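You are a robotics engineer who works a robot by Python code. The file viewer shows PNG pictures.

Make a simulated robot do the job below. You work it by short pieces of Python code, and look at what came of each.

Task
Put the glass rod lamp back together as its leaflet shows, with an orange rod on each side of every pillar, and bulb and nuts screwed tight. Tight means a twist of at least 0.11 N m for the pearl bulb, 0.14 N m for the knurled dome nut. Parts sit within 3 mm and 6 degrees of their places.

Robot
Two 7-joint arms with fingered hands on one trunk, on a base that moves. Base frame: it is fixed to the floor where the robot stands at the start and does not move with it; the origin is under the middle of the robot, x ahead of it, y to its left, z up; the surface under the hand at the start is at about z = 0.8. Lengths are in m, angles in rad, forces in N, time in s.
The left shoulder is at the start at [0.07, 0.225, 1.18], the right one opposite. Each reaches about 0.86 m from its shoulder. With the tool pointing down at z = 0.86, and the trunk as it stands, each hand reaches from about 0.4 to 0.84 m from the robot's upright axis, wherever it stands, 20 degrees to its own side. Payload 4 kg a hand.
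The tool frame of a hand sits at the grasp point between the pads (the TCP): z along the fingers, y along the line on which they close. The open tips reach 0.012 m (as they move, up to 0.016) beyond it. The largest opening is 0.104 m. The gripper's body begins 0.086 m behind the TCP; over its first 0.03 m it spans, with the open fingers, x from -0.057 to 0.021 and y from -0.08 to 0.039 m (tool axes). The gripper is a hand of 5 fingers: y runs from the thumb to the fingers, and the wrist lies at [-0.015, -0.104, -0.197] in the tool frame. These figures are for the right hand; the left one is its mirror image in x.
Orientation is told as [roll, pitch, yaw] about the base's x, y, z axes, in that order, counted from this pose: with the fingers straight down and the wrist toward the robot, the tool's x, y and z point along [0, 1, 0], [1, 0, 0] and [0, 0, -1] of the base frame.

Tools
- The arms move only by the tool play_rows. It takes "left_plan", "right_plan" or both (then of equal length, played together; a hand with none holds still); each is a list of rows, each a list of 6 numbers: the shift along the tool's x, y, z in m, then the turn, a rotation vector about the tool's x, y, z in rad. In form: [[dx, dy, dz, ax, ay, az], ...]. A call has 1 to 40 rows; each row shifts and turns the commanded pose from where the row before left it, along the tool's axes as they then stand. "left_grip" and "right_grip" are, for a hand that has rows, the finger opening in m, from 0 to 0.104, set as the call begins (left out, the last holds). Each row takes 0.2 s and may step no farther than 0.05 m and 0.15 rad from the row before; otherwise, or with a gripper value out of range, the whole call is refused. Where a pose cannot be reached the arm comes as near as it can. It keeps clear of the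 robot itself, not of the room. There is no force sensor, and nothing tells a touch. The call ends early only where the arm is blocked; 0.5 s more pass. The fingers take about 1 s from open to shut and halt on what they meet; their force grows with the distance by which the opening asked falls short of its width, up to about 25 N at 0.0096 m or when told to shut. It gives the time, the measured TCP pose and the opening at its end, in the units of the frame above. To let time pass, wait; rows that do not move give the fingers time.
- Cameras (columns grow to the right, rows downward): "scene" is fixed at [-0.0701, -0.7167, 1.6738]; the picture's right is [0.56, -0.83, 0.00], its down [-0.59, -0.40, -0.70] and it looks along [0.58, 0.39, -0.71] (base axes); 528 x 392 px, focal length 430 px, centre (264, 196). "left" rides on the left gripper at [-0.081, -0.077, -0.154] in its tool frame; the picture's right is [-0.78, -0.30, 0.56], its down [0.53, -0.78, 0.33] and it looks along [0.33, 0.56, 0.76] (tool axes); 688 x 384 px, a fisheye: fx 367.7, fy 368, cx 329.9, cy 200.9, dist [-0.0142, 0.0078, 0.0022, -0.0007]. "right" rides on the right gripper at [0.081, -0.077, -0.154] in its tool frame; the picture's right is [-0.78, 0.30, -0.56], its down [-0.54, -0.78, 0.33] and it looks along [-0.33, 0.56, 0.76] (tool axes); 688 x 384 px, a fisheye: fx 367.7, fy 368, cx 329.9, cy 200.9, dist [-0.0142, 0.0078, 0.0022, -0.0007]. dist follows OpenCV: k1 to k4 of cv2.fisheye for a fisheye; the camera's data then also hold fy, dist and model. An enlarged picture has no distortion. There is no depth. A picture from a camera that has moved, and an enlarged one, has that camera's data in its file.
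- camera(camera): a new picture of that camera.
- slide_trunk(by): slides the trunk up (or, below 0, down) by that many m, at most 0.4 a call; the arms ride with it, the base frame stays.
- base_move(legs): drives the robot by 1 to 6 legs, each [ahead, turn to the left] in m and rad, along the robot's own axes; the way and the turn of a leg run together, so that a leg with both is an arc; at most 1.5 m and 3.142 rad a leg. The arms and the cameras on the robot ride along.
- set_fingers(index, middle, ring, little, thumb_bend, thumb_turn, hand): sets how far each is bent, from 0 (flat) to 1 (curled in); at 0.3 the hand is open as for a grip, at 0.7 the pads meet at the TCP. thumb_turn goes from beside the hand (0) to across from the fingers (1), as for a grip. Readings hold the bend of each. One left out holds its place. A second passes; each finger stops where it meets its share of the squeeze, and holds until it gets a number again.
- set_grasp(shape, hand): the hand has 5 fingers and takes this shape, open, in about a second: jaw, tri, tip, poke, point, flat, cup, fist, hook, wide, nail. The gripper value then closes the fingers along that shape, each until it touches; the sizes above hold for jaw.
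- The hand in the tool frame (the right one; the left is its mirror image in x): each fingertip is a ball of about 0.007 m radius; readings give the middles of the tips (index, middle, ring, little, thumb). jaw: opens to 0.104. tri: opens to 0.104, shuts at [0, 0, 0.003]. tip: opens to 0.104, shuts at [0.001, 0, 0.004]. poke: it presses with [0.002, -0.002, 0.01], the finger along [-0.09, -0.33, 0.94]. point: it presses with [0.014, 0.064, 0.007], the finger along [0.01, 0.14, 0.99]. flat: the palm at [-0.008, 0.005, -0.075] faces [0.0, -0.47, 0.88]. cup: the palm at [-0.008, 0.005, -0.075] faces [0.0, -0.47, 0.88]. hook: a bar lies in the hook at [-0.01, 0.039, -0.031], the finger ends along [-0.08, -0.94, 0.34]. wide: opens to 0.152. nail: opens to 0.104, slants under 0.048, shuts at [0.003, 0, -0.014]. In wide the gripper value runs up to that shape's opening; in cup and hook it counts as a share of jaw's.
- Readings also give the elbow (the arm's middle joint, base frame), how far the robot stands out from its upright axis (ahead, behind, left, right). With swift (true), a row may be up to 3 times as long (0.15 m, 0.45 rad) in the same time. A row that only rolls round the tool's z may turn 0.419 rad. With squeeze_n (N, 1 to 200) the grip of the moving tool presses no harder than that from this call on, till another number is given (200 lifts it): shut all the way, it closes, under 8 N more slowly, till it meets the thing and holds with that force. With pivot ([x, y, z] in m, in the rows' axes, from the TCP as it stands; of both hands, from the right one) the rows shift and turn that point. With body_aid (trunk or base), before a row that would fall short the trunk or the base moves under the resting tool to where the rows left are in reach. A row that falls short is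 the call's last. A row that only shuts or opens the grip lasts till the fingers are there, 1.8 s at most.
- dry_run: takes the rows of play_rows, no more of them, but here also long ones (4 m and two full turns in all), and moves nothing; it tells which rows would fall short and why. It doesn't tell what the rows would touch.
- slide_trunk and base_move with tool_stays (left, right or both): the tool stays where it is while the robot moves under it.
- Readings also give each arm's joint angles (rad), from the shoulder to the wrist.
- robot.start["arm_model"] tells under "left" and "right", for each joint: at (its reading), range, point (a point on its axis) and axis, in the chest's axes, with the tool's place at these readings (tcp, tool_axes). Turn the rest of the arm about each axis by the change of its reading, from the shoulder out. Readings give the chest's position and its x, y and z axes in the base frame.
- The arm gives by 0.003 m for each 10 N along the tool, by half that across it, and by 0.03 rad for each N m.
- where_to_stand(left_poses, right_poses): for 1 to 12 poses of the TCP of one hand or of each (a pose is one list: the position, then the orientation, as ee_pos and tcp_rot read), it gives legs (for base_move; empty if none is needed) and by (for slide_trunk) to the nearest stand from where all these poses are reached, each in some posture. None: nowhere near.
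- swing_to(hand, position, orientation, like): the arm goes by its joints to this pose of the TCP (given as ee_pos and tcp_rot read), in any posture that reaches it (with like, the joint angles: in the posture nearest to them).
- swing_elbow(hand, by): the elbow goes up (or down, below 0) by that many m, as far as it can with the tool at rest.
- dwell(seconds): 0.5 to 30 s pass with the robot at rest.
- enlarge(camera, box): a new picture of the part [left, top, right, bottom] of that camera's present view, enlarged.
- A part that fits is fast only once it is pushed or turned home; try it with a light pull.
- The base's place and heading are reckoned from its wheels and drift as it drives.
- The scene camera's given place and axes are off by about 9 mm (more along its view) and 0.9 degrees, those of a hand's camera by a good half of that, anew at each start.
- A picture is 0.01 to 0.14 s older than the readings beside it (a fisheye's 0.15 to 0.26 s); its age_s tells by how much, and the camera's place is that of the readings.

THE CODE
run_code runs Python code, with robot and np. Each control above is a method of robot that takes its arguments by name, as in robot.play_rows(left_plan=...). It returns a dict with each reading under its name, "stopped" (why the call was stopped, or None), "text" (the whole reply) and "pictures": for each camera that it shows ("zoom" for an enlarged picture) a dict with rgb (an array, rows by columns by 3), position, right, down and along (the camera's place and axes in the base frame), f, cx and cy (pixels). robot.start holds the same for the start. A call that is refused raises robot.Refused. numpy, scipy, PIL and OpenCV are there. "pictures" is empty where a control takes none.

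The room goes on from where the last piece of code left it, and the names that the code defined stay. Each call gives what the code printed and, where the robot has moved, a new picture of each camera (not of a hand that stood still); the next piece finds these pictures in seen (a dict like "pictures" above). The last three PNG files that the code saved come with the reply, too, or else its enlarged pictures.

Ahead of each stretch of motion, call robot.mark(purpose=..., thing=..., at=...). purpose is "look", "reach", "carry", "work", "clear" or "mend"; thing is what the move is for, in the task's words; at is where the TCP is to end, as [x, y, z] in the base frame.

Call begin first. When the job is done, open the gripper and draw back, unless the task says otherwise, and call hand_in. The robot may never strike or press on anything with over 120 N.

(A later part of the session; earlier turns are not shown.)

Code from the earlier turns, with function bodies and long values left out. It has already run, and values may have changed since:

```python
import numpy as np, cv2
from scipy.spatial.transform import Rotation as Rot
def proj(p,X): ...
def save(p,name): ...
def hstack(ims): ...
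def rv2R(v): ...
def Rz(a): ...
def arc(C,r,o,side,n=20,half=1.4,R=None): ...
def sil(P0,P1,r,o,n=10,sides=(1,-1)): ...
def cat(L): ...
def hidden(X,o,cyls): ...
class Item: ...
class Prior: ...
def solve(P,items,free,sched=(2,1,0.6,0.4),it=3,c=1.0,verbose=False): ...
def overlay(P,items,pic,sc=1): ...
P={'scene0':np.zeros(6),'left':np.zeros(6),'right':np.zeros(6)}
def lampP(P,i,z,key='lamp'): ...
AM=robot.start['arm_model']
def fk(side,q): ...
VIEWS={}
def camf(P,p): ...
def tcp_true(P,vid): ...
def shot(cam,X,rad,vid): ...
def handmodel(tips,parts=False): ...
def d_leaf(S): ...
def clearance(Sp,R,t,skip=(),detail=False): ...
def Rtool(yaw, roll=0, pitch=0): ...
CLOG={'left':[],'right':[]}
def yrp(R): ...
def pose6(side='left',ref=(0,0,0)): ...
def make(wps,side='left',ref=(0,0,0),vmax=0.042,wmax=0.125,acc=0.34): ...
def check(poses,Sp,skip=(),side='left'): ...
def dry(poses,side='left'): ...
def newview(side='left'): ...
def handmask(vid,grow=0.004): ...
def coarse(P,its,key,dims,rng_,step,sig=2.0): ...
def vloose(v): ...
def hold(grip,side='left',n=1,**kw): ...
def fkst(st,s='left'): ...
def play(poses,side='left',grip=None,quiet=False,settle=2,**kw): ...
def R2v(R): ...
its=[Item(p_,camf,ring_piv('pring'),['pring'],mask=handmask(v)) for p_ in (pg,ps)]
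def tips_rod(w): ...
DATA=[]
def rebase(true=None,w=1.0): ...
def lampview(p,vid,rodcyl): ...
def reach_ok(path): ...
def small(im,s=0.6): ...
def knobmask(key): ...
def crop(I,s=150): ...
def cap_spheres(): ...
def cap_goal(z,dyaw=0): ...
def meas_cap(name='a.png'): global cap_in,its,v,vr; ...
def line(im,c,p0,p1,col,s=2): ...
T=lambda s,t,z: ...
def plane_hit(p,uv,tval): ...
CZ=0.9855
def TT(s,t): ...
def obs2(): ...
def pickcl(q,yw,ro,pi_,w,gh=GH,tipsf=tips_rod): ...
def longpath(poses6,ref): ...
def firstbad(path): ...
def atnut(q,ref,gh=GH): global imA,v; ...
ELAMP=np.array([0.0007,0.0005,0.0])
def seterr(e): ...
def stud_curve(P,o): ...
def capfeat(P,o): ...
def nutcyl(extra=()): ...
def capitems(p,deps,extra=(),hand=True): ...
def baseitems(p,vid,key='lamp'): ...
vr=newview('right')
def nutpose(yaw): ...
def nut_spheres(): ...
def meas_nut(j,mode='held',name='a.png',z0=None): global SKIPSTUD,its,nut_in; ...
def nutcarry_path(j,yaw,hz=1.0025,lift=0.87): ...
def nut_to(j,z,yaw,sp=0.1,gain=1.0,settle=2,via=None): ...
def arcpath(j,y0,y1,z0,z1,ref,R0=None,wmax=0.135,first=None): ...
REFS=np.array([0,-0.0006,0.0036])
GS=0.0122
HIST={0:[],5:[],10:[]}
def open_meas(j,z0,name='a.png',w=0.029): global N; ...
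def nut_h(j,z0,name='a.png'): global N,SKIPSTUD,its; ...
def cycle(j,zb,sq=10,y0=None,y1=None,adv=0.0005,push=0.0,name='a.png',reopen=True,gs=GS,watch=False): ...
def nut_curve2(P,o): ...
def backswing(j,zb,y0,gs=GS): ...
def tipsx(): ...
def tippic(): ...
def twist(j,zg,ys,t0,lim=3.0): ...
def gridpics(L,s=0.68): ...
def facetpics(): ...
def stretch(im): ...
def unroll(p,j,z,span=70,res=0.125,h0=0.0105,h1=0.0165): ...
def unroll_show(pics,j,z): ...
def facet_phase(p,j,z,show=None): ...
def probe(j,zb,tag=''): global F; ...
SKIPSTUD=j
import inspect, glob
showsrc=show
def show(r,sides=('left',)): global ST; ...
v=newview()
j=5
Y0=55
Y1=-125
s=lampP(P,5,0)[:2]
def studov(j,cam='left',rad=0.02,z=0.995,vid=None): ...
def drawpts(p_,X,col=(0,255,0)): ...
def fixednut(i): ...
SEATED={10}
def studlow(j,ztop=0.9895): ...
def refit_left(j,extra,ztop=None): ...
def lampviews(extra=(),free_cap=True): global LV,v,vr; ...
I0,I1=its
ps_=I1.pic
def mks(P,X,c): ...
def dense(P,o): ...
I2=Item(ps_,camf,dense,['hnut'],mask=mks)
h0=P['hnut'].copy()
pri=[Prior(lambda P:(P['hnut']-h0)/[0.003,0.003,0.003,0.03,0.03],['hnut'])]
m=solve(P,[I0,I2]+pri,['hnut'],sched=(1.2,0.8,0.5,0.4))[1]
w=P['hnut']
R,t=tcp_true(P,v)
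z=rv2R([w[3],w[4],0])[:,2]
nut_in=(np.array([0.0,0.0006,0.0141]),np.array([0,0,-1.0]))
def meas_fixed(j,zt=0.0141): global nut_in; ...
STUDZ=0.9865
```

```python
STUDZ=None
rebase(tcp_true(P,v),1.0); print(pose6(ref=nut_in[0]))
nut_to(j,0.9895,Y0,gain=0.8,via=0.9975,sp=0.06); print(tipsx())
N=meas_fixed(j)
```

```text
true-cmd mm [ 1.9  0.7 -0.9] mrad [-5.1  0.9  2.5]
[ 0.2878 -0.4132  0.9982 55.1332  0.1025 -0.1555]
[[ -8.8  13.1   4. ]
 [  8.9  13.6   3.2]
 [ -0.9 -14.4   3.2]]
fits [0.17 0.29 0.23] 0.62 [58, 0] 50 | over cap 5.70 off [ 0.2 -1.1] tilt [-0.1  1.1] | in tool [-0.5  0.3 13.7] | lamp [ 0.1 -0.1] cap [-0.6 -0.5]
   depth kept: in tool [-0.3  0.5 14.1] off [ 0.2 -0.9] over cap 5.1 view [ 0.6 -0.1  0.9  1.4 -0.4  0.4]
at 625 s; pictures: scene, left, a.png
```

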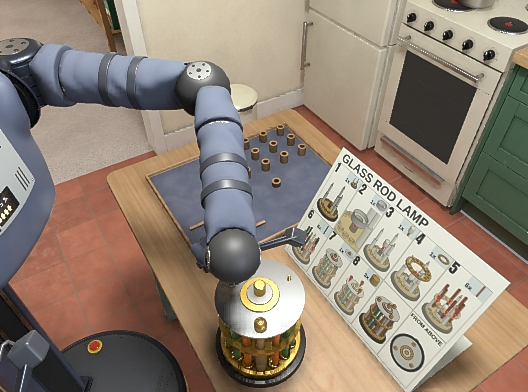

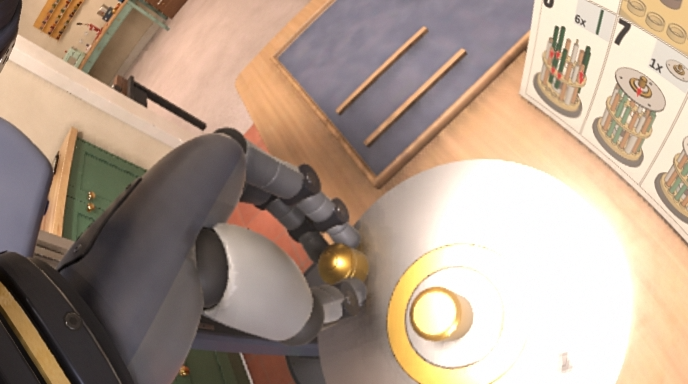

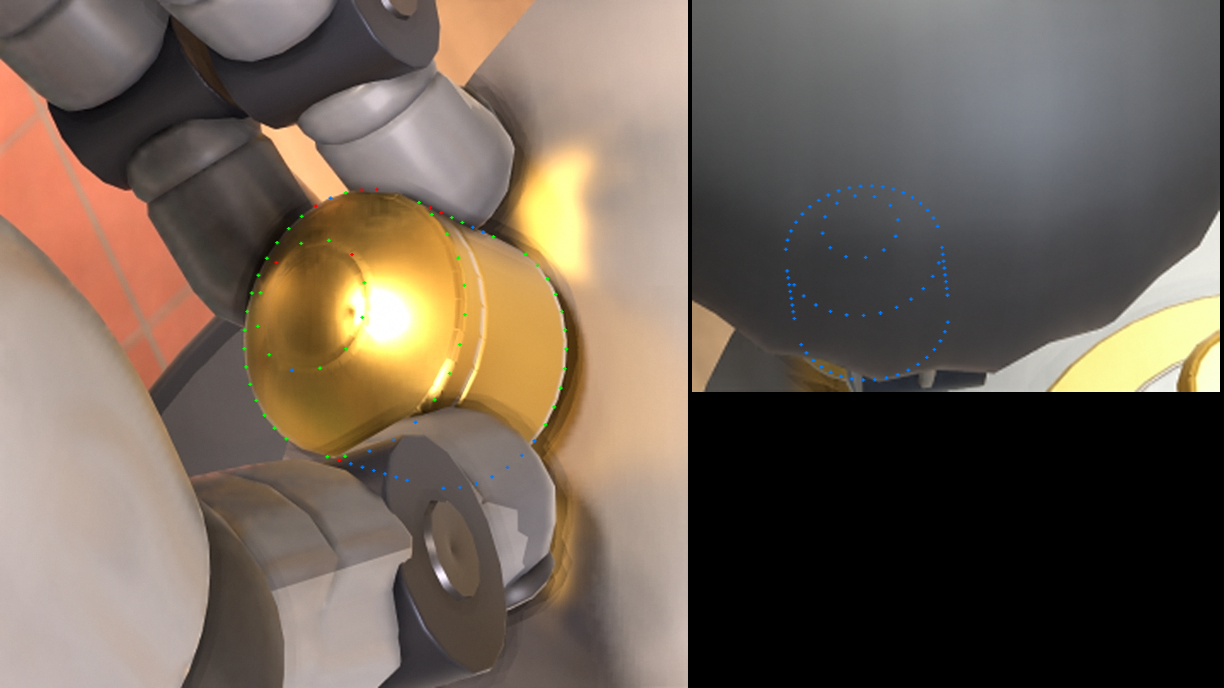

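```python
seterr((0.0012,0.0003,-0.0003)); print(pose6(ref=nut_in[0])); obs2()
path=arcpath(j,Y0,Y1,CZ+0.0015,CZ+0.0005,nut_in[0],(0,0),first=0.06)
c=check(path,handmodel(tips_rod(0.0135)),skip=('stud5',)); assert c>0.002 and reach_ok(path)
robot.mark(purpose='work',thing='second dome nut',at=[float(s[0]),float(s[1]),1.001])
play(path,grip=0.0,squeeze_n=14,settle=2); print(tipsx())
N=meas_nut(j)
```

```text
[ 0.2861 -0.4128  0.9909 54.8674  0.1146  0.2291]
rows 28 min clearance mm 3.6 lampbody row 27
left pos [0.2855, -0.4123, 1.0024] rot deg [   0.    -0.3 -124.8] width 0.0134 clock 631.4 stopped None
  read-plan mm [-1.5 -0.3  2.3] mrad [-4.1  2.9  3.7]
[[ -8.3  12.4   3.5]
 [  8.9  13.6   3.2]
 [  0.1 -14.7   2.9]]
fits [0.25 0.27 0.18] 0.67 [61, 0] 46 | over cap 4.59 off [0. 1.] tilt [-2.1 -0.8] | in tool [ 1.  -0.2 12. ] | lamp [-0.1 -0.1] cap [-0.6 -0.5]
at 631 s; pictures: scene, left, a.png
```

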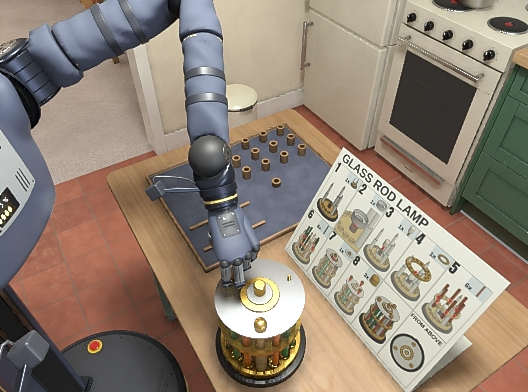

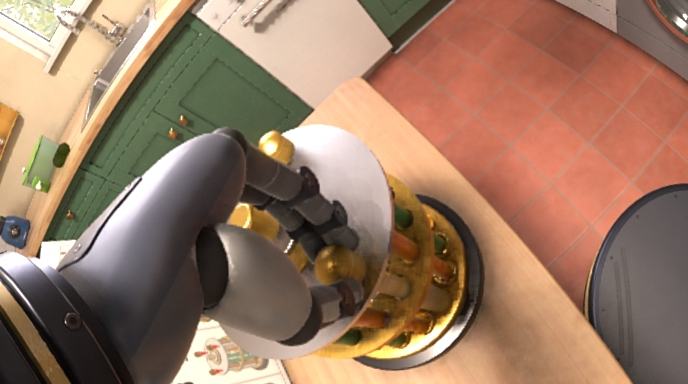

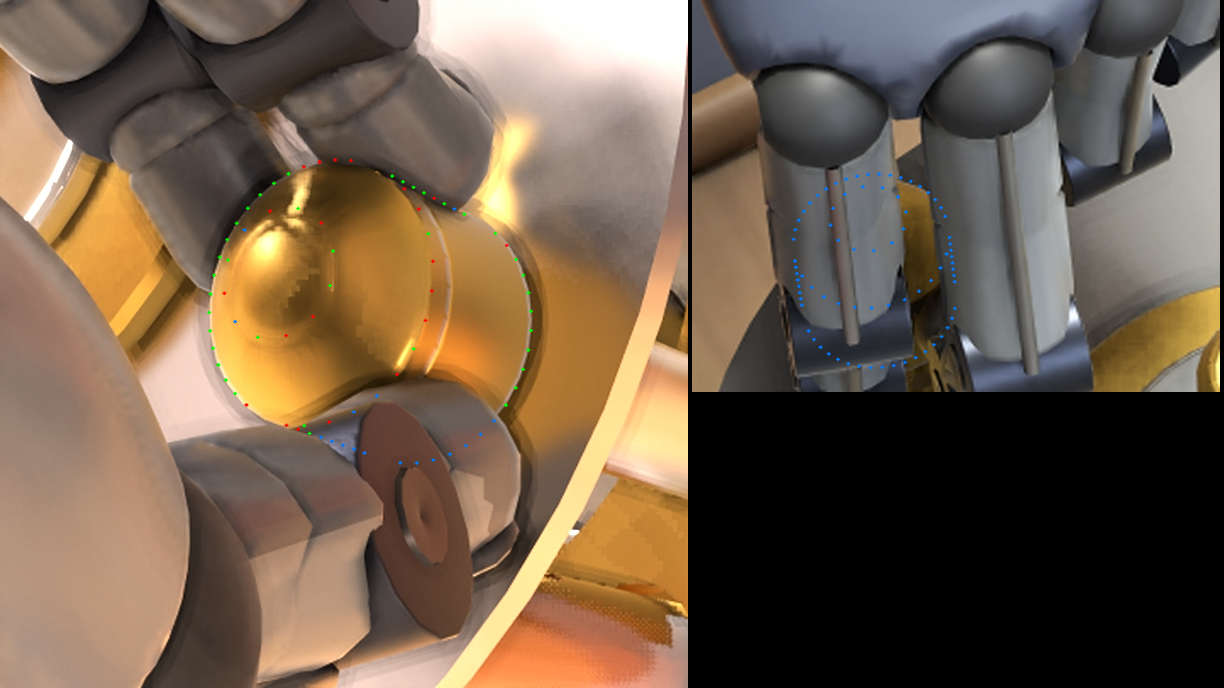

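```python
hold(0.029,settle=0,quiet=True); zb=nut_h(j,CZ+0.0035); HIST[j].append(round(float(zb-CZ)*1e3,2)); obs2()
for lift in (0,0.004,0.008,0.012,0.016):
  print(lift,[(y_,float(round(clearance(handmodel(tips_rod(0.029)),Rtool(y_),np.r_[s,CZ+GS+lift]-Rtool(y_)@REFS,skip=('stud5',))[0]*1e3,1))) for y_ in range(-60,-140,-10)])
```

```text
nut 5 over cap 2.83 {'left': (67, 2.83)} fits [0.23 0.28 0.17] lamp [-0.1 -0.1] cap [-0.6 -0.5 -0.2]
0 [(-60, 0.8), (-70, 0.9), (-80, 1.7), (-90, 0.1), (-100, -0.7), (-110, 0.8), (-120, 1.5), (-130, 3.1)]
0.004 [(-60, 4.3), (-70, 4.4), (-80, 4.9), (-90, 1.2), (-100, 0.6), (-110, 3.6), (-120, 4.8), (-130, 5.9)]
0.008 [(-60, 8.0), (-70, 8.1), (-80, 7.2), (-90, 3.2), (-100, 2.4), (-110, 5.1), (-120, 8.4), (-130, 9.3)]
0.012 [(-60, 11.9), (-70, 11.9), (-80, 8.2), (-90, 4.5), (-100, 3.8), (-110, 6.2), (-120, 11.1), (-130, 12.9)]
0.016 [(-60, 14.5), (-70, 13.9), (-80, 9.9), (-90, 6.4), (-100, 5.6), (-110, 7.6), (-120, 12.0), (-130, 16.6)]
at 633 s; pictures: scene, left, a.png
```

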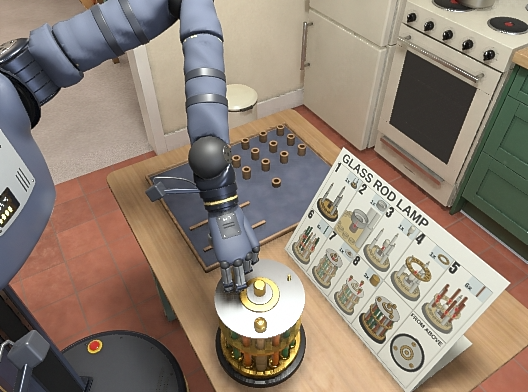

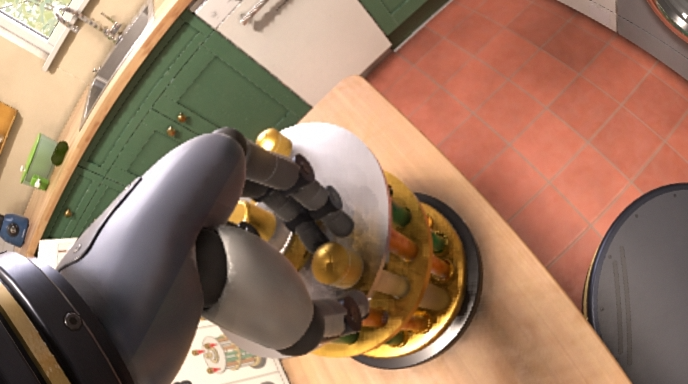

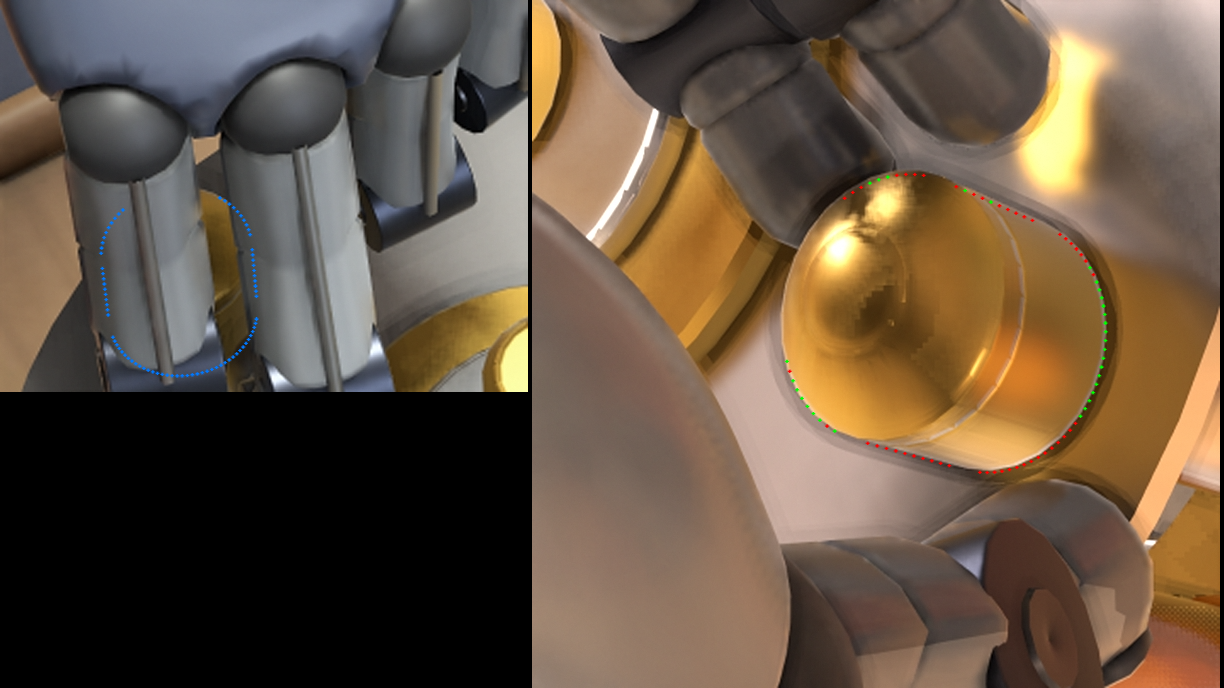

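```python
def backpath(j,zg,y0,lift,w=0.029,tipsf=tips_rod):
    s=lampP(P,j,0)[:2]; p=pose6(ref=REFS)
    W=[((*s,zg+lift,p[3]+18,0,0),0.04,1),((*s,zg+lift,-82,0,0),0.04,1),((*s,zg,min(-15,y0-15),0,0),0.1,1)] if lift else []
    path=make(W+[((*s,zg,y0,0,0),0,1)],ref=REFS,wmax=0.14); cl=[clearance(handmodel(tipsf(w)),*q_,skip=('stud%d'%j,))[0] for q_ in path]
    return path,cl
def cycle2(j,zb,sq=12,y0=None,y1=None,adv=0.0005,push=0.0,lift=0.0,name='a.png',gs=GS,reopen=True):
    y0=Y0 if y0 is None else y0; y1=Y1 if y1 is None else y1
    seterr(ELAMP); zg=max(zb,CZ)+gs; s=lampP(P,j,0)[:2]; obs2()
    path,cl=backpath(j,zg,y0,lift); assert min(cl[1:])>0.0012 and reach_ok(path),np.round(cl,4)
    play(path,settle=0,quiet=True); assert not ST.get('stopped')
    hold(0.0,squeeze_n=sq,settle=0,quiet=True); t0=np.array(ST['left_fingertips'])
    W=[((*s,zg-push,y0-12,0,0),0.002,1)] if push else []
    path=make(W+[((*s,zg-push-adv,y1,0,0),0,1)],ref=REFS,wmax=0.135); assert reach_ok(path)
    play(path,settle=0,quiet=True); assert not ST.get('stopped'); t1=np.array(ST['left_fingertips'])
    print('tips x (index, middle, thumb) mm',(t0[[0,1,4],0]*1e3).round(1),'->',(t1[[0,1,4],0]*1e3).round(1),'y',(t1[[0,1,4],1]*1e3).round(1),'z',(t1[[0,1,4],2]*1e3).round(1),'yaw read',round(np.degrees(ST['left_tcp_rot'][2]),1),'pos',ST['left_ee_pos'],'clock',ST['clock'])
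    if not reopen: return zb
    hold(0.029,settle=0,quiet=True); z=nut_h(j,zb,name=None); HIST[j].append(round(float(z-CZ)*1e3,2)); save(small(N['im']),name); return z
Y1=-128
seterr(ELAMP); path,cl=backpath(j,CZ+0.0032+GS,Y0,0.012); print(len(path),(np.array(cl)*1e3).round(1))
zb=cycle2(j,CZ+0.0032,sq=14,push=0.0015,adv=0.0007,lift=0.012,gs=0.0125)
```

```text
27 [ 4.3  7.3  6.9  6.   5.5  5.5  6.7  8.3 10.4 13.2 11.8 10.5  9.5  8.9  9.   9.8  8.9  8.3  8.   8.   8.   8.   8.   8.   8.   8.   8. ]
tips x (index, middle, thumb) mm [-9.3  8.2  0.1] -> [-10.5   8.2   0. ] y [ 10.6  12.7 -16.1] z [4.2 4.2 2.6] yaw read -128.0 pos [0.2853, -0.4134, 1.0036] clock 646.2
nut 5 over cap 2.51 {'left': (71, 2.51)} fits [0.21 0.29 0.22] lamp [-0.  -0.1] cap [-0.6 -0.5 -0.2]
at 648 s; pictures: scene, left, a.png
```

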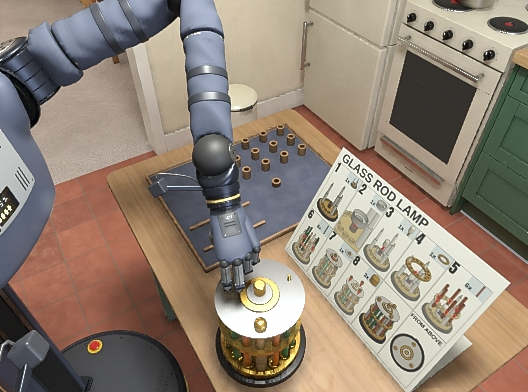

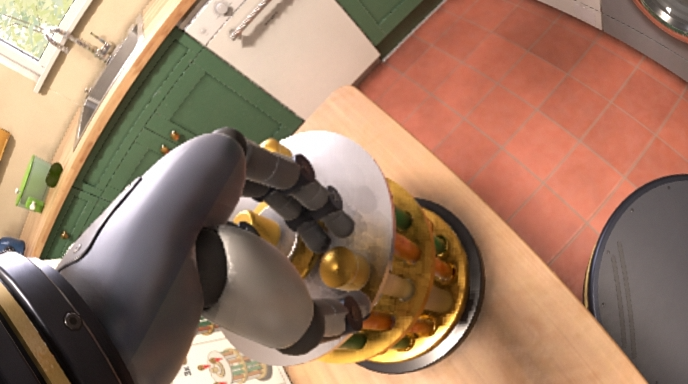

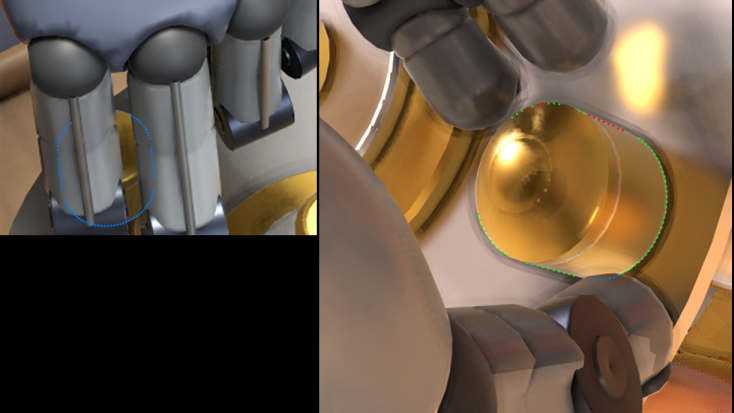

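```python
zb=cycle2(j,zb,sq=14,push=0.0015,adv=0.0007,lift=0.012,gs=0.0128); print(HIST[j])
```

```text
tips x (index, middle, thumb) mm [-8.8  9.9  0.2] -> [-8.8  8.8  0.2] y [ 12.3  12.1 -15.7] z [4.  4.2 2.9] yaw read -128.1 pos [0.2869, -0.413, 1.0034] clock 662.0
nut 5 over cap 2.04 {'left': (74, 2.04)} fits [0.27 0.3  0.19] lamp [-0.  -0.1] cap [-0.6 -0.5 -0.2]
[2.83, 2.51, 2.04]
at 664 s; pictures: scene, a.png
```

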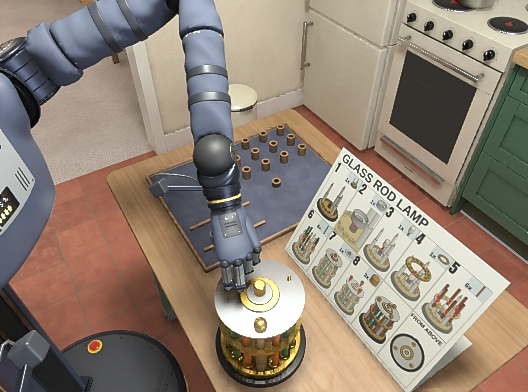

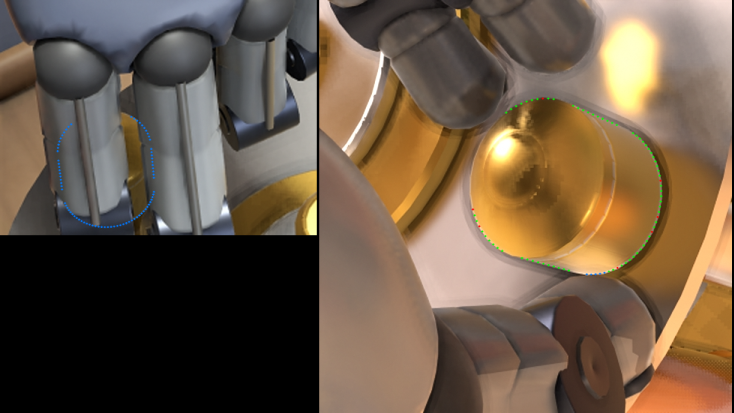

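```python
for k_ in range(3):
    zb=cycle2(j,zb,sq=12,push=0,adv=0.0006,lift=0.012,gs=0.0124)
    if zb-CZ<0.0004: break
print(HIST[j])
```

```text
tips x (index, middle, thumb) mm [-8.8  7.9  0.5] -> [-9.4  9.4 -0.6] y [ 11.8  10.5 -16.3] z [4.4 4.3 2.6] yaw read -128.2 pos [0.2837, -0.4142, 1.0025] clock 677.6
nut 5 over cap 2.37 {'left': (78, 2.37)} fits [0.26 0.28 0.19] lamp [-0.  -0.1] cap [-0.6 -0.5 -0.2]
Traceback (most recent call last):
  File "code222", line 2, in <module>
    zb=cycle2(j,zb,sq=12,push=0,adv=0.0006,lift=0.012,gs=0.0124)
  File "code220", line 9, in cycle2
    path,cl=backpath(j,zg,y0,lift); assert min(cl[1:])>0.0012 and reach_ok(path),np.round(cl,4)
                                           ^^^^^^^^^^^^^^^^^^^^^^^^^^^^^^^^^^^^^
AssertionError: [0.0051 0.0078 0.008  0.0067 0.0058 0.0051 0.0056 0.0069 0.0088 0.0111 0.0121 0.0108 0.0096 0.0087 0.0084 0.0087 0.009  0.0081 0.0076 0.0074 0.0074 0.0074
 0.0074 0.0074 0.0074 0.0074 0.0074 0.0074]
at 679 s; pictures: scene, a.png
```

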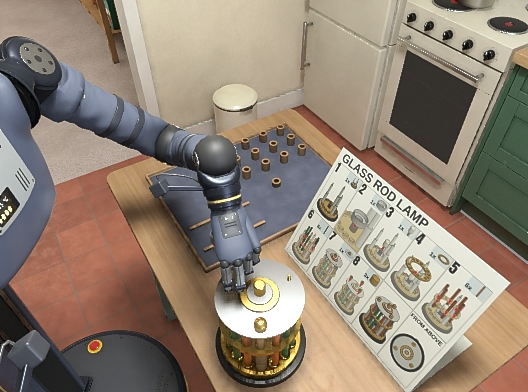

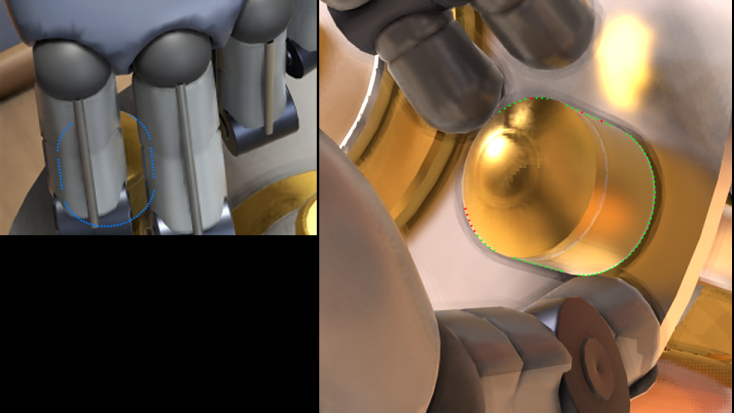

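```python
print({k:ST[k] for k in ST if k.startswith('left') or 'chest' in k})
print([(q['range']) for q in robot.start['arm_model']['left']['joints']] if isinstance(robot.start['arm_model']['left'],dict) and 'joints' in robot.start['arm_model']['left'] else robot.start['arm_model']['left'])
seterr(ELAMP); path,cl=backpath(j,zb+0.0124,Y0,0.012); r=dry(path)
save(LV['im'](),'b.png'); print(((P[v]-P['left'])*1e3).round(1))
```

```text
{'left_ee_pos': [0.2853, -0.4146, 1.0034], 'left_tcp_rot': [-0.002, -0.003, -2.238], 'left_gripper_width': 0.0292, 'left_shape': 'tri', 'left_bend': [0.58, 0.59, 0.96, 0.97, 0.59, 1.0], 'left_fingertips': [[-0.0084, 0.0222, 0.0047], [0.0092, 0.0209, 0.0049], [0.025, -0.0067, -0.0571], [0.036, -0.0097, -0.0628], [0.0002, -0.0242, 0.0034]], 'left_joint angles': [0.677, 0.37, -0.738, 1.995, -2.192, 1.508, 3.009], 'left_elbow': [0.4786, -0.1009, 1.0404], "left joints allow a turn about the tool's z of": [6.283, -0.349], 'chest position': [0.0533, -0.029, 1.2749], 'chest axes': [[0.5069, -0.862, -0.0001], [0.862, 0.5069, 0.0001], [0.0, -0.0002, 1.0]]}
{'at': [1.81479, 0.20263, -1.55893, 1.78826, -1.9703, 1.58773, -1.5612], 'range': [[-1.15192, 2.96706], [-0.40143, 2.56563], [-2.56563, 2.56563], [0.03491, 2.51327], [-2.86234, 2.86234], [-2.00713, 2.00713], [-3.00197, 3.00197]], 'point': [[0.0698, 0.1552, 0.0001], [0.0698, 0.2252, 0.0], [0.1639, 0.2451, 0.0235], [0.3873, 0.272, 0.0794], [0.405, 0.1725, 0.085], [0.4014, -0.0382, 0.0867], [0.4345, -0.0382, 0.0428]], 'axis': [[0.0, -1.0, 0.0002], [-0.2417, 0.0001, 0.9704], [-0.9505, -0.2012, -0.2367], [0.244, -0.0118, -0.9697], [0.0172, 0.9998, -0.0078], [0.7983, -0.009, 0.6021], [-0.6022, -0.0003, 0.7984]], 'slides': [False, False, False, False, False, False, False], 'tcp': [0.5059, -0.0532, -0.1105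], 'tool_axes': [[-0.0007, 1.0, -0.0001], [1.0, 0.0007, 0.0004], [0.0004, -0.0001, -1.0]]}
left hand would fall short: row 6, 7, 8, 9, 10, 11, 12, 13, 14, 15, 16, 17, 18, 19, 20, 21, 22, 23, 24, 25, 26, 27 (row 6: joint 5, 7 at its end (1 is at the shoulder); short by 0.001 m and 0.07 rad; another posture of the arm reaches the last pose; with body_aid the robot looks for a place from which the rows are in reach)
left fingertips at the last pose, as now bent (base frame): [[0.306, -0.399, 1.0], [0.291, -0.39, 1.0], [0.262, -0.403, 1.06], [0.252, -0.399, 1.067], [0.273, -0.431, 1.001]]
[ 0.7  1.3 -1.4  1.2  0.2 -0.4]
at 679 s; pictures: scene, b.png
```

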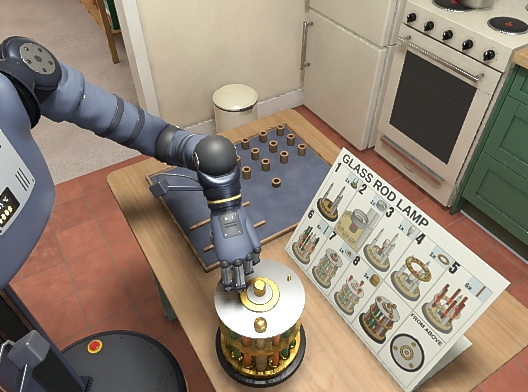

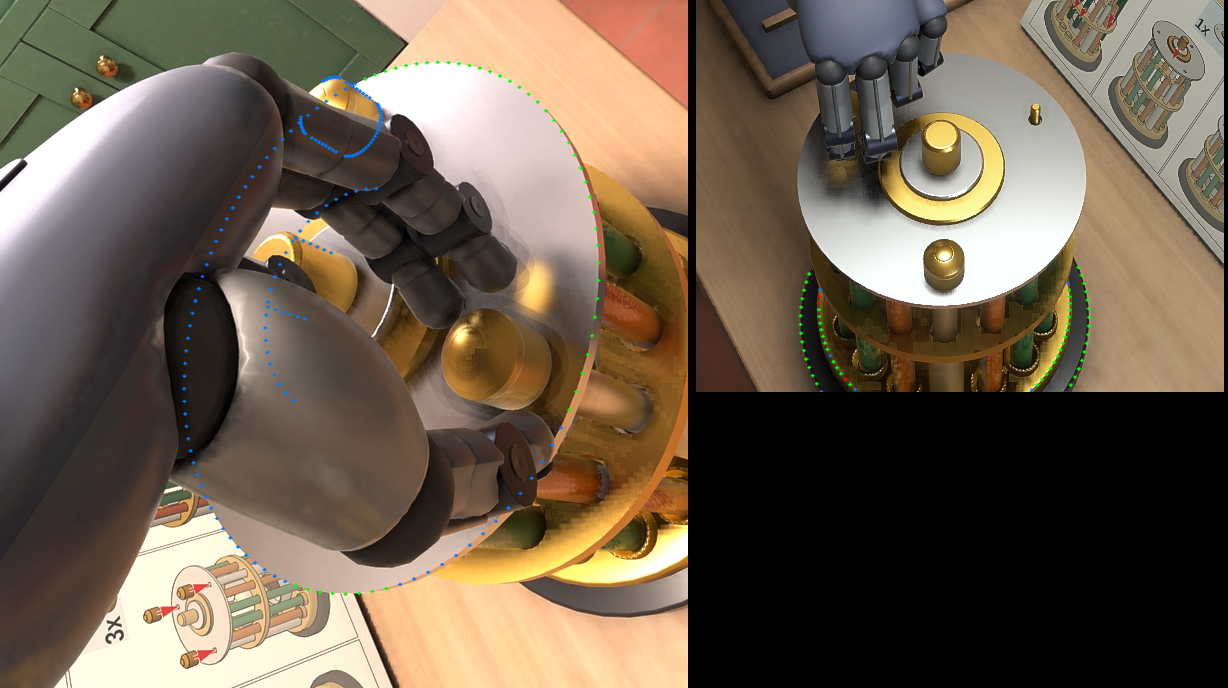

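```python
for d_ in DATA[-6:]: print(d_['st']['left_joint angles'],d_['st']['left_elbow'],np.degrees(d_['st']['left_tcp_rot'][2]).round(),d_['st']['left_ee_pos'],d_['st'].get('chest position'))
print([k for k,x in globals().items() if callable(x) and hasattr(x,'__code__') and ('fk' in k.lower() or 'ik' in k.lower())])
print(ST['text'])
```

```text
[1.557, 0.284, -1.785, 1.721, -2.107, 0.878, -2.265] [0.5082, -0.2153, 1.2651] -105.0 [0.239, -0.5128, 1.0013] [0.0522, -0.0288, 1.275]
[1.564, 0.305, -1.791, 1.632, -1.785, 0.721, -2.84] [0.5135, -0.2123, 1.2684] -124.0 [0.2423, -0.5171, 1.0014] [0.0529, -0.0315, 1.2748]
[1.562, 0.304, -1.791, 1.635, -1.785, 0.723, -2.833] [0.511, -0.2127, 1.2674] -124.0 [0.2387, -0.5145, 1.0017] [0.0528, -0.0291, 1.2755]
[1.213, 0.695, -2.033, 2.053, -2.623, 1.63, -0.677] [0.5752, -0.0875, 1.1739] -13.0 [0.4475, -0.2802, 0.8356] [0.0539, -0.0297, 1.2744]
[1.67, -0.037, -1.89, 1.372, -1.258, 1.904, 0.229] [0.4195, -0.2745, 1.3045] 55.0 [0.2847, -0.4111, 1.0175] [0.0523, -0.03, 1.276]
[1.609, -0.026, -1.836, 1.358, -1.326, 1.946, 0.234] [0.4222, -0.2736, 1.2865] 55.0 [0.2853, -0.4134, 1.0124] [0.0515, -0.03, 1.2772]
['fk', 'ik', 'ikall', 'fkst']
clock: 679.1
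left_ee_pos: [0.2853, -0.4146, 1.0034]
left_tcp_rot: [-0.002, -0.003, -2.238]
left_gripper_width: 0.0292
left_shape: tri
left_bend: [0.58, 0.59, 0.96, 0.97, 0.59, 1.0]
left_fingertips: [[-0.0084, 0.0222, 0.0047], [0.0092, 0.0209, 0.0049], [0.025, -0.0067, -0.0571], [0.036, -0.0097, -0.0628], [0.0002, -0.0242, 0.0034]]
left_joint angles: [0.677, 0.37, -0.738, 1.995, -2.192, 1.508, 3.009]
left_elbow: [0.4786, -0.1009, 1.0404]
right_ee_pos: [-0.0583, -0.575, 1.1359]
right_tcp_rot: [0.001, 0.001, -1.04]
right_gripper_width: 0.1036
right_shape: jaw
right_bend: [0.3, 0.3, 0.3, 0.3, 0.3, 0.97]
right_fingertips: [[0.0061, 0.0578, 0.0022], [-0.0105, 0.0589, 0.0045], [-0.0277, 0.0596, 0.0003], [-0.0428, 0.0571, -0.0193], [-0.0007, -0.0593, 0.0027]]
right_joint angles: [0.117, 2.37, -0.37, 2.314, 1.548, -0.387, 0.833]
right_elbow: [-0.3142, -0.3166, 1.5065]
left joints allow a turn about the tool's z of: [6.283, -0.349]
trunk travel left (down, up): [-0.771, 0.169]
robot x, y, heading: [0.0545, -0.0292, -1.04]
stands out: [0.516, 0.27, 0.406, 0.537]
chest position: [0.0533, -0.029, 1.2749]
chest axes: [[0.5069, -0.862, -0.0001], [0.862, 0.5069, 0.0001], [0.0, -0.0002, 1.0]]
at 679 s; pictures: none, as the robot has not moved
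```

```python
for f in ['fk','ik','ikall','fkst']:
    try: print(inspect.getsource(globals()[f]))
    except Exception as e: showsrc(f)
print([ (np.round(c[1][1],4),c[2]) for c in CLOG['left'][-6:]])
```

```text
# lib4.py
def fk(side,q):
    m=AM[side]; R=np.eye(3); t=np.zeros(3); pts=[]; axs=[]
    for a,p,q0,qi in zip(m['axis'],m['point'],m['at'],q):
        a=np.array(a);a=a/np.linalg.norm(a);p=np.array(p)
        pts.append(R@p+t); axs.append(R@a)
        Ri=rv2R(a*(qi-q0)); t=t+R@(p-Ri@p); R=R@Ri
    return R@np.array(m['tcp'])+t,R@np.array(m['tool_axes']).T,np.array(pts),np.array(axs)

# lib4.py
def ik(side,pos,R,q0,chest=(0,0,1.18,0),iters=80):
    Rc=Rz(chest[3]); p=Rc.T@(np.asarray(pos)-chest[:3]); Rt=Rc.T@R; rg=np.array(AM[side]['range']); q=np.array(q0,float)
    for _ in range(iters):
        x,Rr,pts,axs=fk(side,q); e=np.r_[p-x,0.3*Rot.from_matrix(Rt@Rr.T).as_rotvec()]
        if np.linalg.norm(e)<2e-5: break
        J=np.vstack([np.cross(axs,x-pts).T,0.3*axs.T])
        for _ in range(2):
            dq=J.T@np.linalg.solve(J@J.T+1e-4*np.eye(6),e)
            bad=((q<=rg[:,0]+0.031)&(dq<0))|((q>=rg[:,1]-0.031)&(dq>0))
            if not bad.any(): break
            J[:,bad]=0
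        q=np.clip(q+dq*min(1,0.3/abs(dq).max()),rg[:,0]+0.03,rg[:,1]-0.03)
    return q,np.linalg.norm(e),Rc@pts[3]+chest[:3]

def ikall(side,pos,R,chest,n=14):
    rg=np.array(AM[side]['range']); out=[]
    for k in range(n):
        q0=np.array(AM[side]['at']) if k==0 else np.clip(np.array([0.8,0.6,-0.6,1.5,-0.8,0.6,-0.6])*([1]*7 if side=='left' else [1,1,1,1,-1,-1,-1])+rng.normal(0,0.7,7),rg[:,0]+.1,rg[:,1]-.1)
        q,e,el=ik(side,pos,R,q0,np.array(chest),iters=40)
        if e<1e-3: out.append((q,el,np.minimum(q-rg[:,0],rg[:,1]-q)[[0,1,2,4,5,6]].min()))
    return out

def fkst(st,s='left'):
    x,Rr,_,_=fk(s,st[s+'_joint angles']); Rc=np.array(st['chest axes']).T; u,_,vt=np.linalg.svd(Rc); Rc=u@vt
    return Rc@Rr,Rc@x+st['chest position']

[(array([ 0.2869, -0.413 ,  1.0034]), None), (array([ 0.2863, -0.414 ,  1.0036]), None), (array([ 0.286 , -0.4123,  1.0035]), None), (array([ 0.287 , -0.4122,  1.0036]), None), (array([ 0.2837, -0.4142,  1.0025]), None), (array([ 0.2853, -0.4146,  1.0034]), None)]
at 679 s; pictures: none, as the robot has not moved
```

```python
chest=np.r_[ST['chest position'],-1.04]; rg=np.array(AM['left']['range'])
def family(pos,R,q0,sgn,n=400,step=0.03,lim=False):
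    """walk the self-motion with no joint limits"""
    Rc=Rz(chest[3]); p=Rc.T@(np.asarray(pos)-chest[:3]); Rt=Rc.T@R; q=np.array(q0,float); out=[]; nv0=None
    for k in range(n):
        for _ in range(5):
            x,Rr,pts,axs=fk('left',q); e=np.r_[p-x,0.3*Rot.from_matrix(Rt@Rr.T).as_rotvec()]; J=np.vstack([np.cross(axs,x-pts).T,0.3*axs.T]); q=q+np.linalg.lstsq(J,e,rcond=1e-6)[0]
        out.append((q.copy(),Rc@pts[3]+chest[:3])); nv=np.linalg.svd(J)[2][-1]
        if nv0 is None: nv=nv*np.sign(nv[0])*sgn
        elif nv@nv0<0: nv=-nv
        nv0=nv; q=q+step*nv
    return out
R_,t_=fkst(ST)
for sg in (1,-1):
    F_=family(t_,R_,ST['left_joint angles'],sg,n=200)
    for q,el in F_[::12]: print(sg,q.round(2),el.round(2),'ok' if ((q>rg[:,0])&(q<rg[:,1])).all() else 'X')
```

```text
1 [ 0.68  0.37 -0.74  2.   -2.19  1.51  3.01] [ 0.48 -0.1   1.04] X
1 [ 0.83  0.5  -0.94  2.   -2.09  1.34  3.12] [ 0.52 -0.1   1.08] X
1 [ 1.01  0.59 -1.15  2.   -2.01  1.17  3.21] [ 0.55 -0.1   1.13] X
1 [ 1.2   0.64 -1.38  2.   -1.94  1.01  3.29] [ 0.57 -0.11  1.18] X
1 [ 1.4   0.65 -1.62  2.   -1.89  0.85  3.36] [ 0.58 -0.12  1.23] X
1 [ 1.6   0.62 -1.85  2.   -1.84  0.69  3.43] [ 0.58 -0.13  1.28] X
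1 [ 1.79  0.55 -2.08  2.   -1.79  0.51  3.51] [ 0.56 -0.14  1.33] X
1 [ 1.96  0.45 -2.29  2.   -1.77  0.32  3.6 ] [ 0.54 -0.16  1.38] X
1 [ 2.09  0.33 -2.46  2.   -1.84  0.15  3.78] [ 0.51 -0.17  1.42] X
1 [ 2.13  0.27 -2.52  2.   -2.05  0.08  4.04] [ 0.49 -0.18  1.43] X
1 [ 2.15  0.25 -2.55  2.   -2.29  0.05  4.3 ] [ 0.48 -0.18  1.44] X
1 [ 2.16  0.23 -2.56  2.   -2.54  0.04  4.56] [ 0.48 -0.18  1.44] X
1 [ 2.16  0.23 -2.57  2.   -2.79  0.04  4.82] [ 0.48 -0.18  1.44] X
1 [ 2.17  0.22 -2.58  2.   -3.05  0.03  5.07] [ 0.48 -0.18  1.44] X
1 [ 2.17  0.21 -2.58  2.   -3.3   0.03  5.33] [ 0.47 -0.18  1.45] X
1 [ 2.18  0.2  -2.59  2.   -3.55  0.04  5.59] [ 0.47 -0.19  1.45] X
1 [ 2.18  0.19 -2.6   2.   -3.8   0.04  5.85] [ 0.47 -0.19  1.45] X
-1 [ 0.68  0.37 -0.74  2.   -2.19  1.51  3.01] [ 0.48 -0.1   1.04] X
-1 [ 0.55  0.21 -0.56  2.   -2.32  1.67  2.88] [ 0.43 -0.1   1.01] ok
-1 [ 0.46  0.04 -0.41  2.   -2.47  1.81  2.72] [ 0.37 -0.11  0.99] ok
-1 [ 0.4  -0.14 -0.28  2.   -2.64  1.93  2.55] [ 0.31 -0.13  0.98] ok
-1 [ 0.35 -0.32 -0.15  2.   -2.83  2.    2.35] [ 0.25 -0.14  0.99] ok
-1 [ 0.34 -0.5  -0.03  2.   -3.03  2.04  2.15] [ 0.2  -0.15  1.01] X
-1 [ 0.34 -0.67  0.09  2.   -3.23  2.05  1.94] [ 0.16 -0.17  1.04] X
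-1 [ 0.38 -0.84  0.24  2.   -3.42  2.01  1.74] [ 0.12 -0.19  1.07] X
-1 [ 0.47 -0.99  0.43  2.   -3.59  1.95  1.57] [ 0.1  -0.2   1.12] X
-1 [ 0.62 -1.11  0.65  2.   -3.73  1.88  1.43] [ 0.08 -0.21  1.16] X
-1 [ 0.81 -1.19  0.91  2.   -3.82  1.81  1.33] [ 0.08 -0.22  1.19] X
-1 [ 1.02 -1.24  1.17  2.   -3.89  1.75  1.26] [ 0.08 -0.23  1.22] X
-1 [ 1.24 -1.26  1.43  2.   -3.94  1.69  1.21] [ 0.08 -0.23  1.24] X
-1 [ 1.47 -1.26  1.7   2.   -3.99  1.64  1.16] [ 0.08 -0.23  1.26] X
-1 [ 1.69 -1.24  1.96  2.   -4.04  1.58  1.11] [ 0.08 -0.24  1.28] X
-1 [ 1.91 -1.2   2.23  2.   -4.09  1.51  1.05] [ 0.09 -0.24  1.31] X
-1 [ 2.11 -1.12  2.49  2.   -4.15  1.41  0.99] [ 0.1  -0.25  1.34] X
at 679 s; pictures: none, as the robot has not moved
```

```python
def trace(q0,yaws,pos=None,lim=False):
    q=np.array(q0,float); out=[]
    for y_ in yaws:
        R=Rtool(y_); pos_=np.r_[s,1.003]; Rc=Rz(chest[3]); p=Rc.T@(pos_-chest[:3]); Rt=Rc.T@R
        for _ in range(30):
            x,Rr,pts,axs=fk('left',q); e=np.r_[p-x,0.3*Rot.from_matrix(Rt@Rr.T).as_rotvec()]; J=np.vstack([np.cross(axs,x-pts).T,0.3*axs.T]); dq=np.linalg.lstsq(J,e,rcond=1e-6)[0]; q=q+dq*min(1,0.2/max(abs(dq).max(),1e-9))
        out.append((y_,q.copy(),Rc@pts[3]+chest[:3]))
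    return out
for y_,q,el in trace([1.609,-0.026,-1.836,1.358,-1.326,1.946,0.234],np.linspace(55,-128,62))[::5]: print(round(y_),q.round(2),el.round(2))
print()
for y_,q,el in trace(ST['left_joint angles'],np.linspace(-128,55,62))[::5]: print(round(y_),q.round(2),el.round(2))
```

```text
55 [ 1.6  -0.03 -1.85  1.36 -1.34  1.94  0.24] [ 0.42 -0.27  1.28]
40 [ 1.63 -0.03 -1.87  1.45 -1.44  1.92  0.06] [ 0.42 -0.27  1.29]
25 [ 1.66 -0.02 -1.9   1.56 -1.54  1.89 -0.11] [ 0.43 -0.27  1.3 ]
10 [ 1.69 -0.   -1.92  1.68 -1.66  1.83 -0.28] [ 0.43 -0.27  1.31]
-5 [ 1.73  0.03 -1.95  1.79 -1.77  1.75 -0.44] [ 0.44 -0.26  1.32]
-20 [ 1.76  0.08 -1.98  1.9  -1.9   1.66 -0.61] [ 0.45 -0.25  1.33]
-35 [ 1.8   0.13 -2.02  2.   -2.02  1.54 -0.78] [ 0.47 -0.24  1.34]
-50 [ 1.83  0.2  -2.06  2.08 -2.15  1.4  -0.96] [ 0.49 -0.23  1.35]
-65 [ 1.85  0.28 -2.1   2.13 -2.26  1.23 -1.16] [ 0.5  -0.21  1.35]
-80 [ 1.88  0.35 -2.15  2.15 -2.33  1.02 -1.38] [ 0.52 -0.19  1.36]
-95 [ 1.91  0.41 -2.2   2.14 -2.34  0.79 -1.62] [ 0.53 -0.17  1.37]
-110 [ 1.98  0.42 -2.29  2.09 -2.27  0.52 -1.89] [ 0.53 -0.16  1.38]
-125 [ 2.1   0.31 -2.47  2.02 -2.11  0.17 -2.17] [ 0.5  -0.17  1.42]

-128 [ 0.68  0.37 -0.74  2.   -2.2   1.51  3.02] [ 0.48 -0.1   1.04]
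-113 [ 0.64  0.35 -0.75  2.08 -2.4   1.55  3.28] [ 0.47 -0.1   1.03]
-98 [ 0.61  0.31 -0.78  2.13 -2.62  1.64  3.53] [ 0.45 -0.1   1.02]
-83 [ 0.59  0.24 -0.82  2.15 -2.82  1.76  3.75] [ 0.44 -0.11  1.01]
-68 [ 0.58  0.17 -0.86  2.14 -3.02  1.9   3.94] [ 0.41 -0.12  1.01]
-53 [ 0.58  0.09 -0.89  2.09 -3.18  2.04  4.11] [ 0.39 -0.13  1.01]
-38 [ 0.58  0.   -0.91  2.02 -3.33  2.17  4.27] [ 0.37 -0.15  1.01]
-23 [ 0.59 -0.08 -0.91  1.92 -3.45  2.28  4.42] [ 0.34 -0.16  1.01]
-8 [ 0.6  -0.16 -0.88  1.82 -3.56  2.38  4.56] [ 0.32 -0.18  1.01]
7 [ 0.6  -0.23 -0.83  1.7  -3.65  2.47  4.71] [ 0.3  -0.19  1.02]
22 [ 0.61 -0.31 -0.74  1.58 -3.72  2.53  4.87] [ 0.28 -0.2   1.03]
37 [ 0.62 -0.39 -0.64  1.47 -3.79  2.58  5.04] [ 0.26 -0.21  1.04]
52 [ 0.63 -0.46 -0.5   1.37 -3.84  2.61  5.24] [ 0.24 -0.21  1.05]
at 679 s; pictures: none, as the robot has not moved
```

```python
seterr(ELAMP); zg=CZ+0.0016+0.0124
def yawpath(j,ya,yb,za,zb_,step=7.5):
    s=lampP(P,j,0)[:2]; n=int(np.ceil(abs(yb-ya)/step)); return [(Rtool(y_),np.r_[s,z_]-Rtool(y_)@REFS) for y_,z_ in zip(np.linspace(ya,yb,n+1)[1:],np.linspace(za,zb_,n+1)[1:])]
pa=yawpath(5,-128,-410,zg,zg-0.0008); print(len(pa)); r=dry(pa)
print([(int(y_),float(round(clearance(handmodel(tips_rod(0.0135)),Rtool(y_),np.r_[s,zg]-Rtool(y_)@REFS,skip=('stud5',))[0]*1e3,1))) for y_ in range(-130,-420,-15)])
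# feasible elbows for each yaw
q=np.array(ST['left_joint angles'],float)
for y_,q_,el in trace(q,np.linspace(-128,-308,61))[::6]:
    R=Rtool(y_); F_=family(np.r_[s,1.003],R,q_,1,n=130,step=0.05)[::-1]+family(np.r_[s,1.003],R,q_,-1,n=130,step=0.05)
    ok=[(a_,e_) for a_,e_ in F_ if ((a_>rg[:,0]-0.01)&(a_<rg[:,1]+0.01)).all()]
    if not ok: print(round(y_),'none'); continue
    dl=[]
    for a_,e_ in ok:
        pts=fk('left',a_)[2]@Rz(chest[3]).T+chest[:3]; S_=np.c_[np.linspace(pts[3],pts[5],12),np.full(12,0.06)]; dl.append(d_leaf(S_).min())
    print(round(y_),len(ok),'from',ok[0][0].round(2),ok[0][1].round(2),'to',ok[-1][0].round(2),ok[-1][1].round(2),'leaf',round(min(dl),3),'min|j6|',round(min(abs(a_[5]) for a_,_ in ok),2))
```

```text
38
every row is in reach
left fingertips at the last pose, as now bent (base frame): [[0.294, -0.436, 0.999], [0.307, -0.423, 0.999], [0.301, -0.392, 1.059], [0.308, -0.383, 1.066], [0.272, -0.396, 1.0]]
[(-130, 6.6), (-145, 6.6), (-160, 6.6), (-175, 6.6), (-190, 6.6), (-205, 6.6), (-220, 6.6), (-235, 6.6), (-250, 6.6), (-265, 6.6), (-280, 6.6), (-295, 6.6), (-310, 6.6), (-325, 6.6), (-340, 6.6), (-355, 6.6), (-370, 6.6), (-385, 6.6), (-400, 6.6), (-415, 6.6)]
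-128 30 from [ 0.66  0.35 -0.71  2.   -2.21  1.54  3.  ] [ 0.47 -0.1   1.04] to [ 0.35 -0.35 -0.14  2.   -2.86  2.02  2.32] [ 0.25 -0.14  0.99] leaf 0.264 min|j6| 1.54
-146 108 from [ 2.14  0.22 -2.57  1.88  0.19  0.24  1.57] [ 0.48 -0.19  1.43] to [ 0.47 -0.13 -0.25  1.88 -2.47  2.01  2.32] [ 0.32 -0.14  0.99] leaf 0.243 min|j6| 0.24
-164 91 from [ 2.1   0.19 -2.57  1.74  0.13  0.52  1.39] [ 0.47 -0.2   1.43] to [ 0.58 -0.02 -0.35  1.74 -2.2   2.02  2.19] [ 0.37 -0.15  1.01] leaf 0.228 min|j6| 0.51
-182 78 from [ 2.06  0.12 -2.57  1.6   0.09  0.77  1.2 ] [ 0.46 -0.22  1.42] to [ 0.72  0.08 -0.52  1.6  -1.94  1.99  2.02] [ 0.41 -0.17  1.04] leaf 0.219 min|j6| 0.77
-200 67 from [ 2.02  0.04 -2.56  1.47  0.01  1.    1.03] [ 0.44 -0.24  1.4 ] to [ 0.86  0.12 -0.7   1.47 -1.75  2.    1.8 ] [ 0.44 -0.19  1.07] leaf 0.219 min|j6| 1.0
-218 57 from [ 2.   -0.05 -2.56  1.35 -0.06  1.2   0.84] [ 0.42 -0.25  1.4 ] to [ 1.02  0.15 -0.94  1.35 -1.57  2.    1.55] [ 0.46 -0.21  1.11] leaf 0.226 min|j6| 1.2
-236 47 from [ 1.97 -0.13 -2.55  1.27 -0.16  1.35  0.66] [ 0.39 -0.27  1.39] to [ 1.17  0.13 -1.17  1.27 -1.43  2.01  1.27] [ 0.46 -0.23  1.15] leaf 0.238 min|j6| 1.35
-254 40 from [ 1.98 -0.22 -2.57  1.22 -0.24  1.45  0.44] [ 0.36 -0.28  1.39] to [ 1.32  0.09 -1.42  1.22 -1.33  2.01  0.98] [ 0.45 -0.25  1.19] leaf 0.254 min|j6| 1.45
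-272 34 from [ 1.99 -0.28 -2.55  1.23 -0.38  1.49  0.25] [ 0.34 -0.28  1.39] to [ 1.43  0.04 -1.6   1.23 -1.3   2.01  0.7 ] [ 0.44 -0.26  1.23] leaf 0.273 min|j6| 1.49
-290 32 from [ 2.04 -0.35 -2.57  1.28 -0.48  1.47  0.03] [ 0.32 -0.28  1.4 ] to [ 1.5   0.   -1.71  1.28 -1.33  2.01  0.45] [ 0.43 -0.27  1.25] leaf 0.288 min|j6| 1.47
-308 32 from [ 2.1  -0.4  -2.56  1.37 -0.6   1.4  -0.16] [ 0.3  -0.28  1.41] to [ 1.53 -0.02 -1.76  1.37 -1.44  2.01  0.22] [ 0.43 -0.27  1.26] leaf 0.296 min|j6| 1.4
at 679 s; pictures: scene
```

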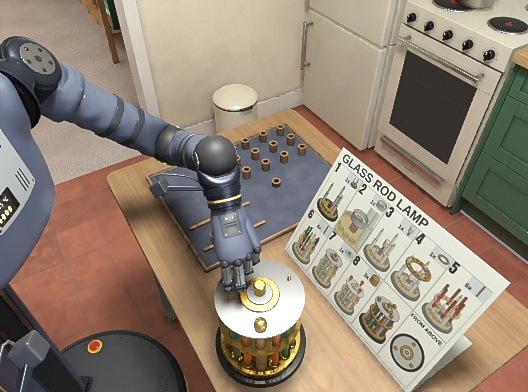

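```python
def arc2(j,ya,yb,za,zb_,wmax=0.145,push=0.0):
    """turn about the stud's axis from yaw ya (where the hand is, any winding) to yb"""
    s=lampP(P,j,0)[:2]; p=pose6(ref=REFS); assert abs((p[3]-ya+180)%360-180)<6,p
    sg=np.sign(yb-ya); W=[]
    if abs(yb-ya)>40: W=[((*s,za-push+(zb_-za)*20/abs(yb-ya),ya+sg*20,0,0),0.1,1)]
    return make(W+[((*s,zb_-push,yb,0,0),0,1)],ref=REFS,wmax=wmax)
def joints(): return np.round(ST['left_joint angles'],2).tolist(),ST['left_elbow']
seterr(ELAMP); zg=CZ+0.0016+0.0124; obs2()
path=arc2(5,232,-48,zg,zg-0.0009); print(len(path),[round(yrp(q_[0])[0]) for q_ in path]); assert len(path)<=38 and reach_ok(path)
check(path,handmodel(tips_rod(0.0135)),skip=('stud5',))
hold(0.0,squeeze_n=12,settle=0,quiet=True); print(tipsx(),joints(),ST['clock'])
play(path[:19],settle=0,quiet=True) if False else None
play(path,settle=0,quiet=True); print(tipsx(),joints(),ST['clock'],ST['left_ee_pos'],ST.get('stopped'))
hold(0.029,settle=0,quiet=True); zb=nut_h(j,CZ+0.0012); HIST[j].append(round(float(zb-CZ)*1e3,2))
```

```text
36 [-131, -136, -144, -152, -161, -169, -177, 174, 166, 158, 150, 141, 133, 125, 116, 108, 100, 91, 83, 75, 67, 58, 50, 42, 33, 25, 17, 8, 0, -8, -16, -25, -33, -41, -45, -48]
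rows 36 min clearance mm 5.7 lampbody row 35
[[ -8.9  12.4   3.9]
 [  8.5  11.5   2.9]
 [ -0.2 -15.7   3. ]] ([0.68, 0.37, -0.74, 2.0, -2.19, 1.51, 3.01], [0.4786, -0.1009, 1.0404]) 680.6
[[ -7.8  13.1   4.1]
 [  8.7  12.2   4.2]
 [ -0.5 -15.5   3.3]] ([1.82, 0.19, -2.06, 2.07, -2.14, 1.42, -0.93], [0.4824, -0.2292, 1.3466]) 688.3 [0.2854, -0.4122, 1.0011] None
nut 5 over cap 1.64 {'scene': (68, 1.64), 'left': (59, 1.68)} fits [0.28 0.32 0.21] lamp [ 0.  -0.1] cap [-0.6 -0.5 -0.2]
at 690 s; pictures: scene, left, a.png
```

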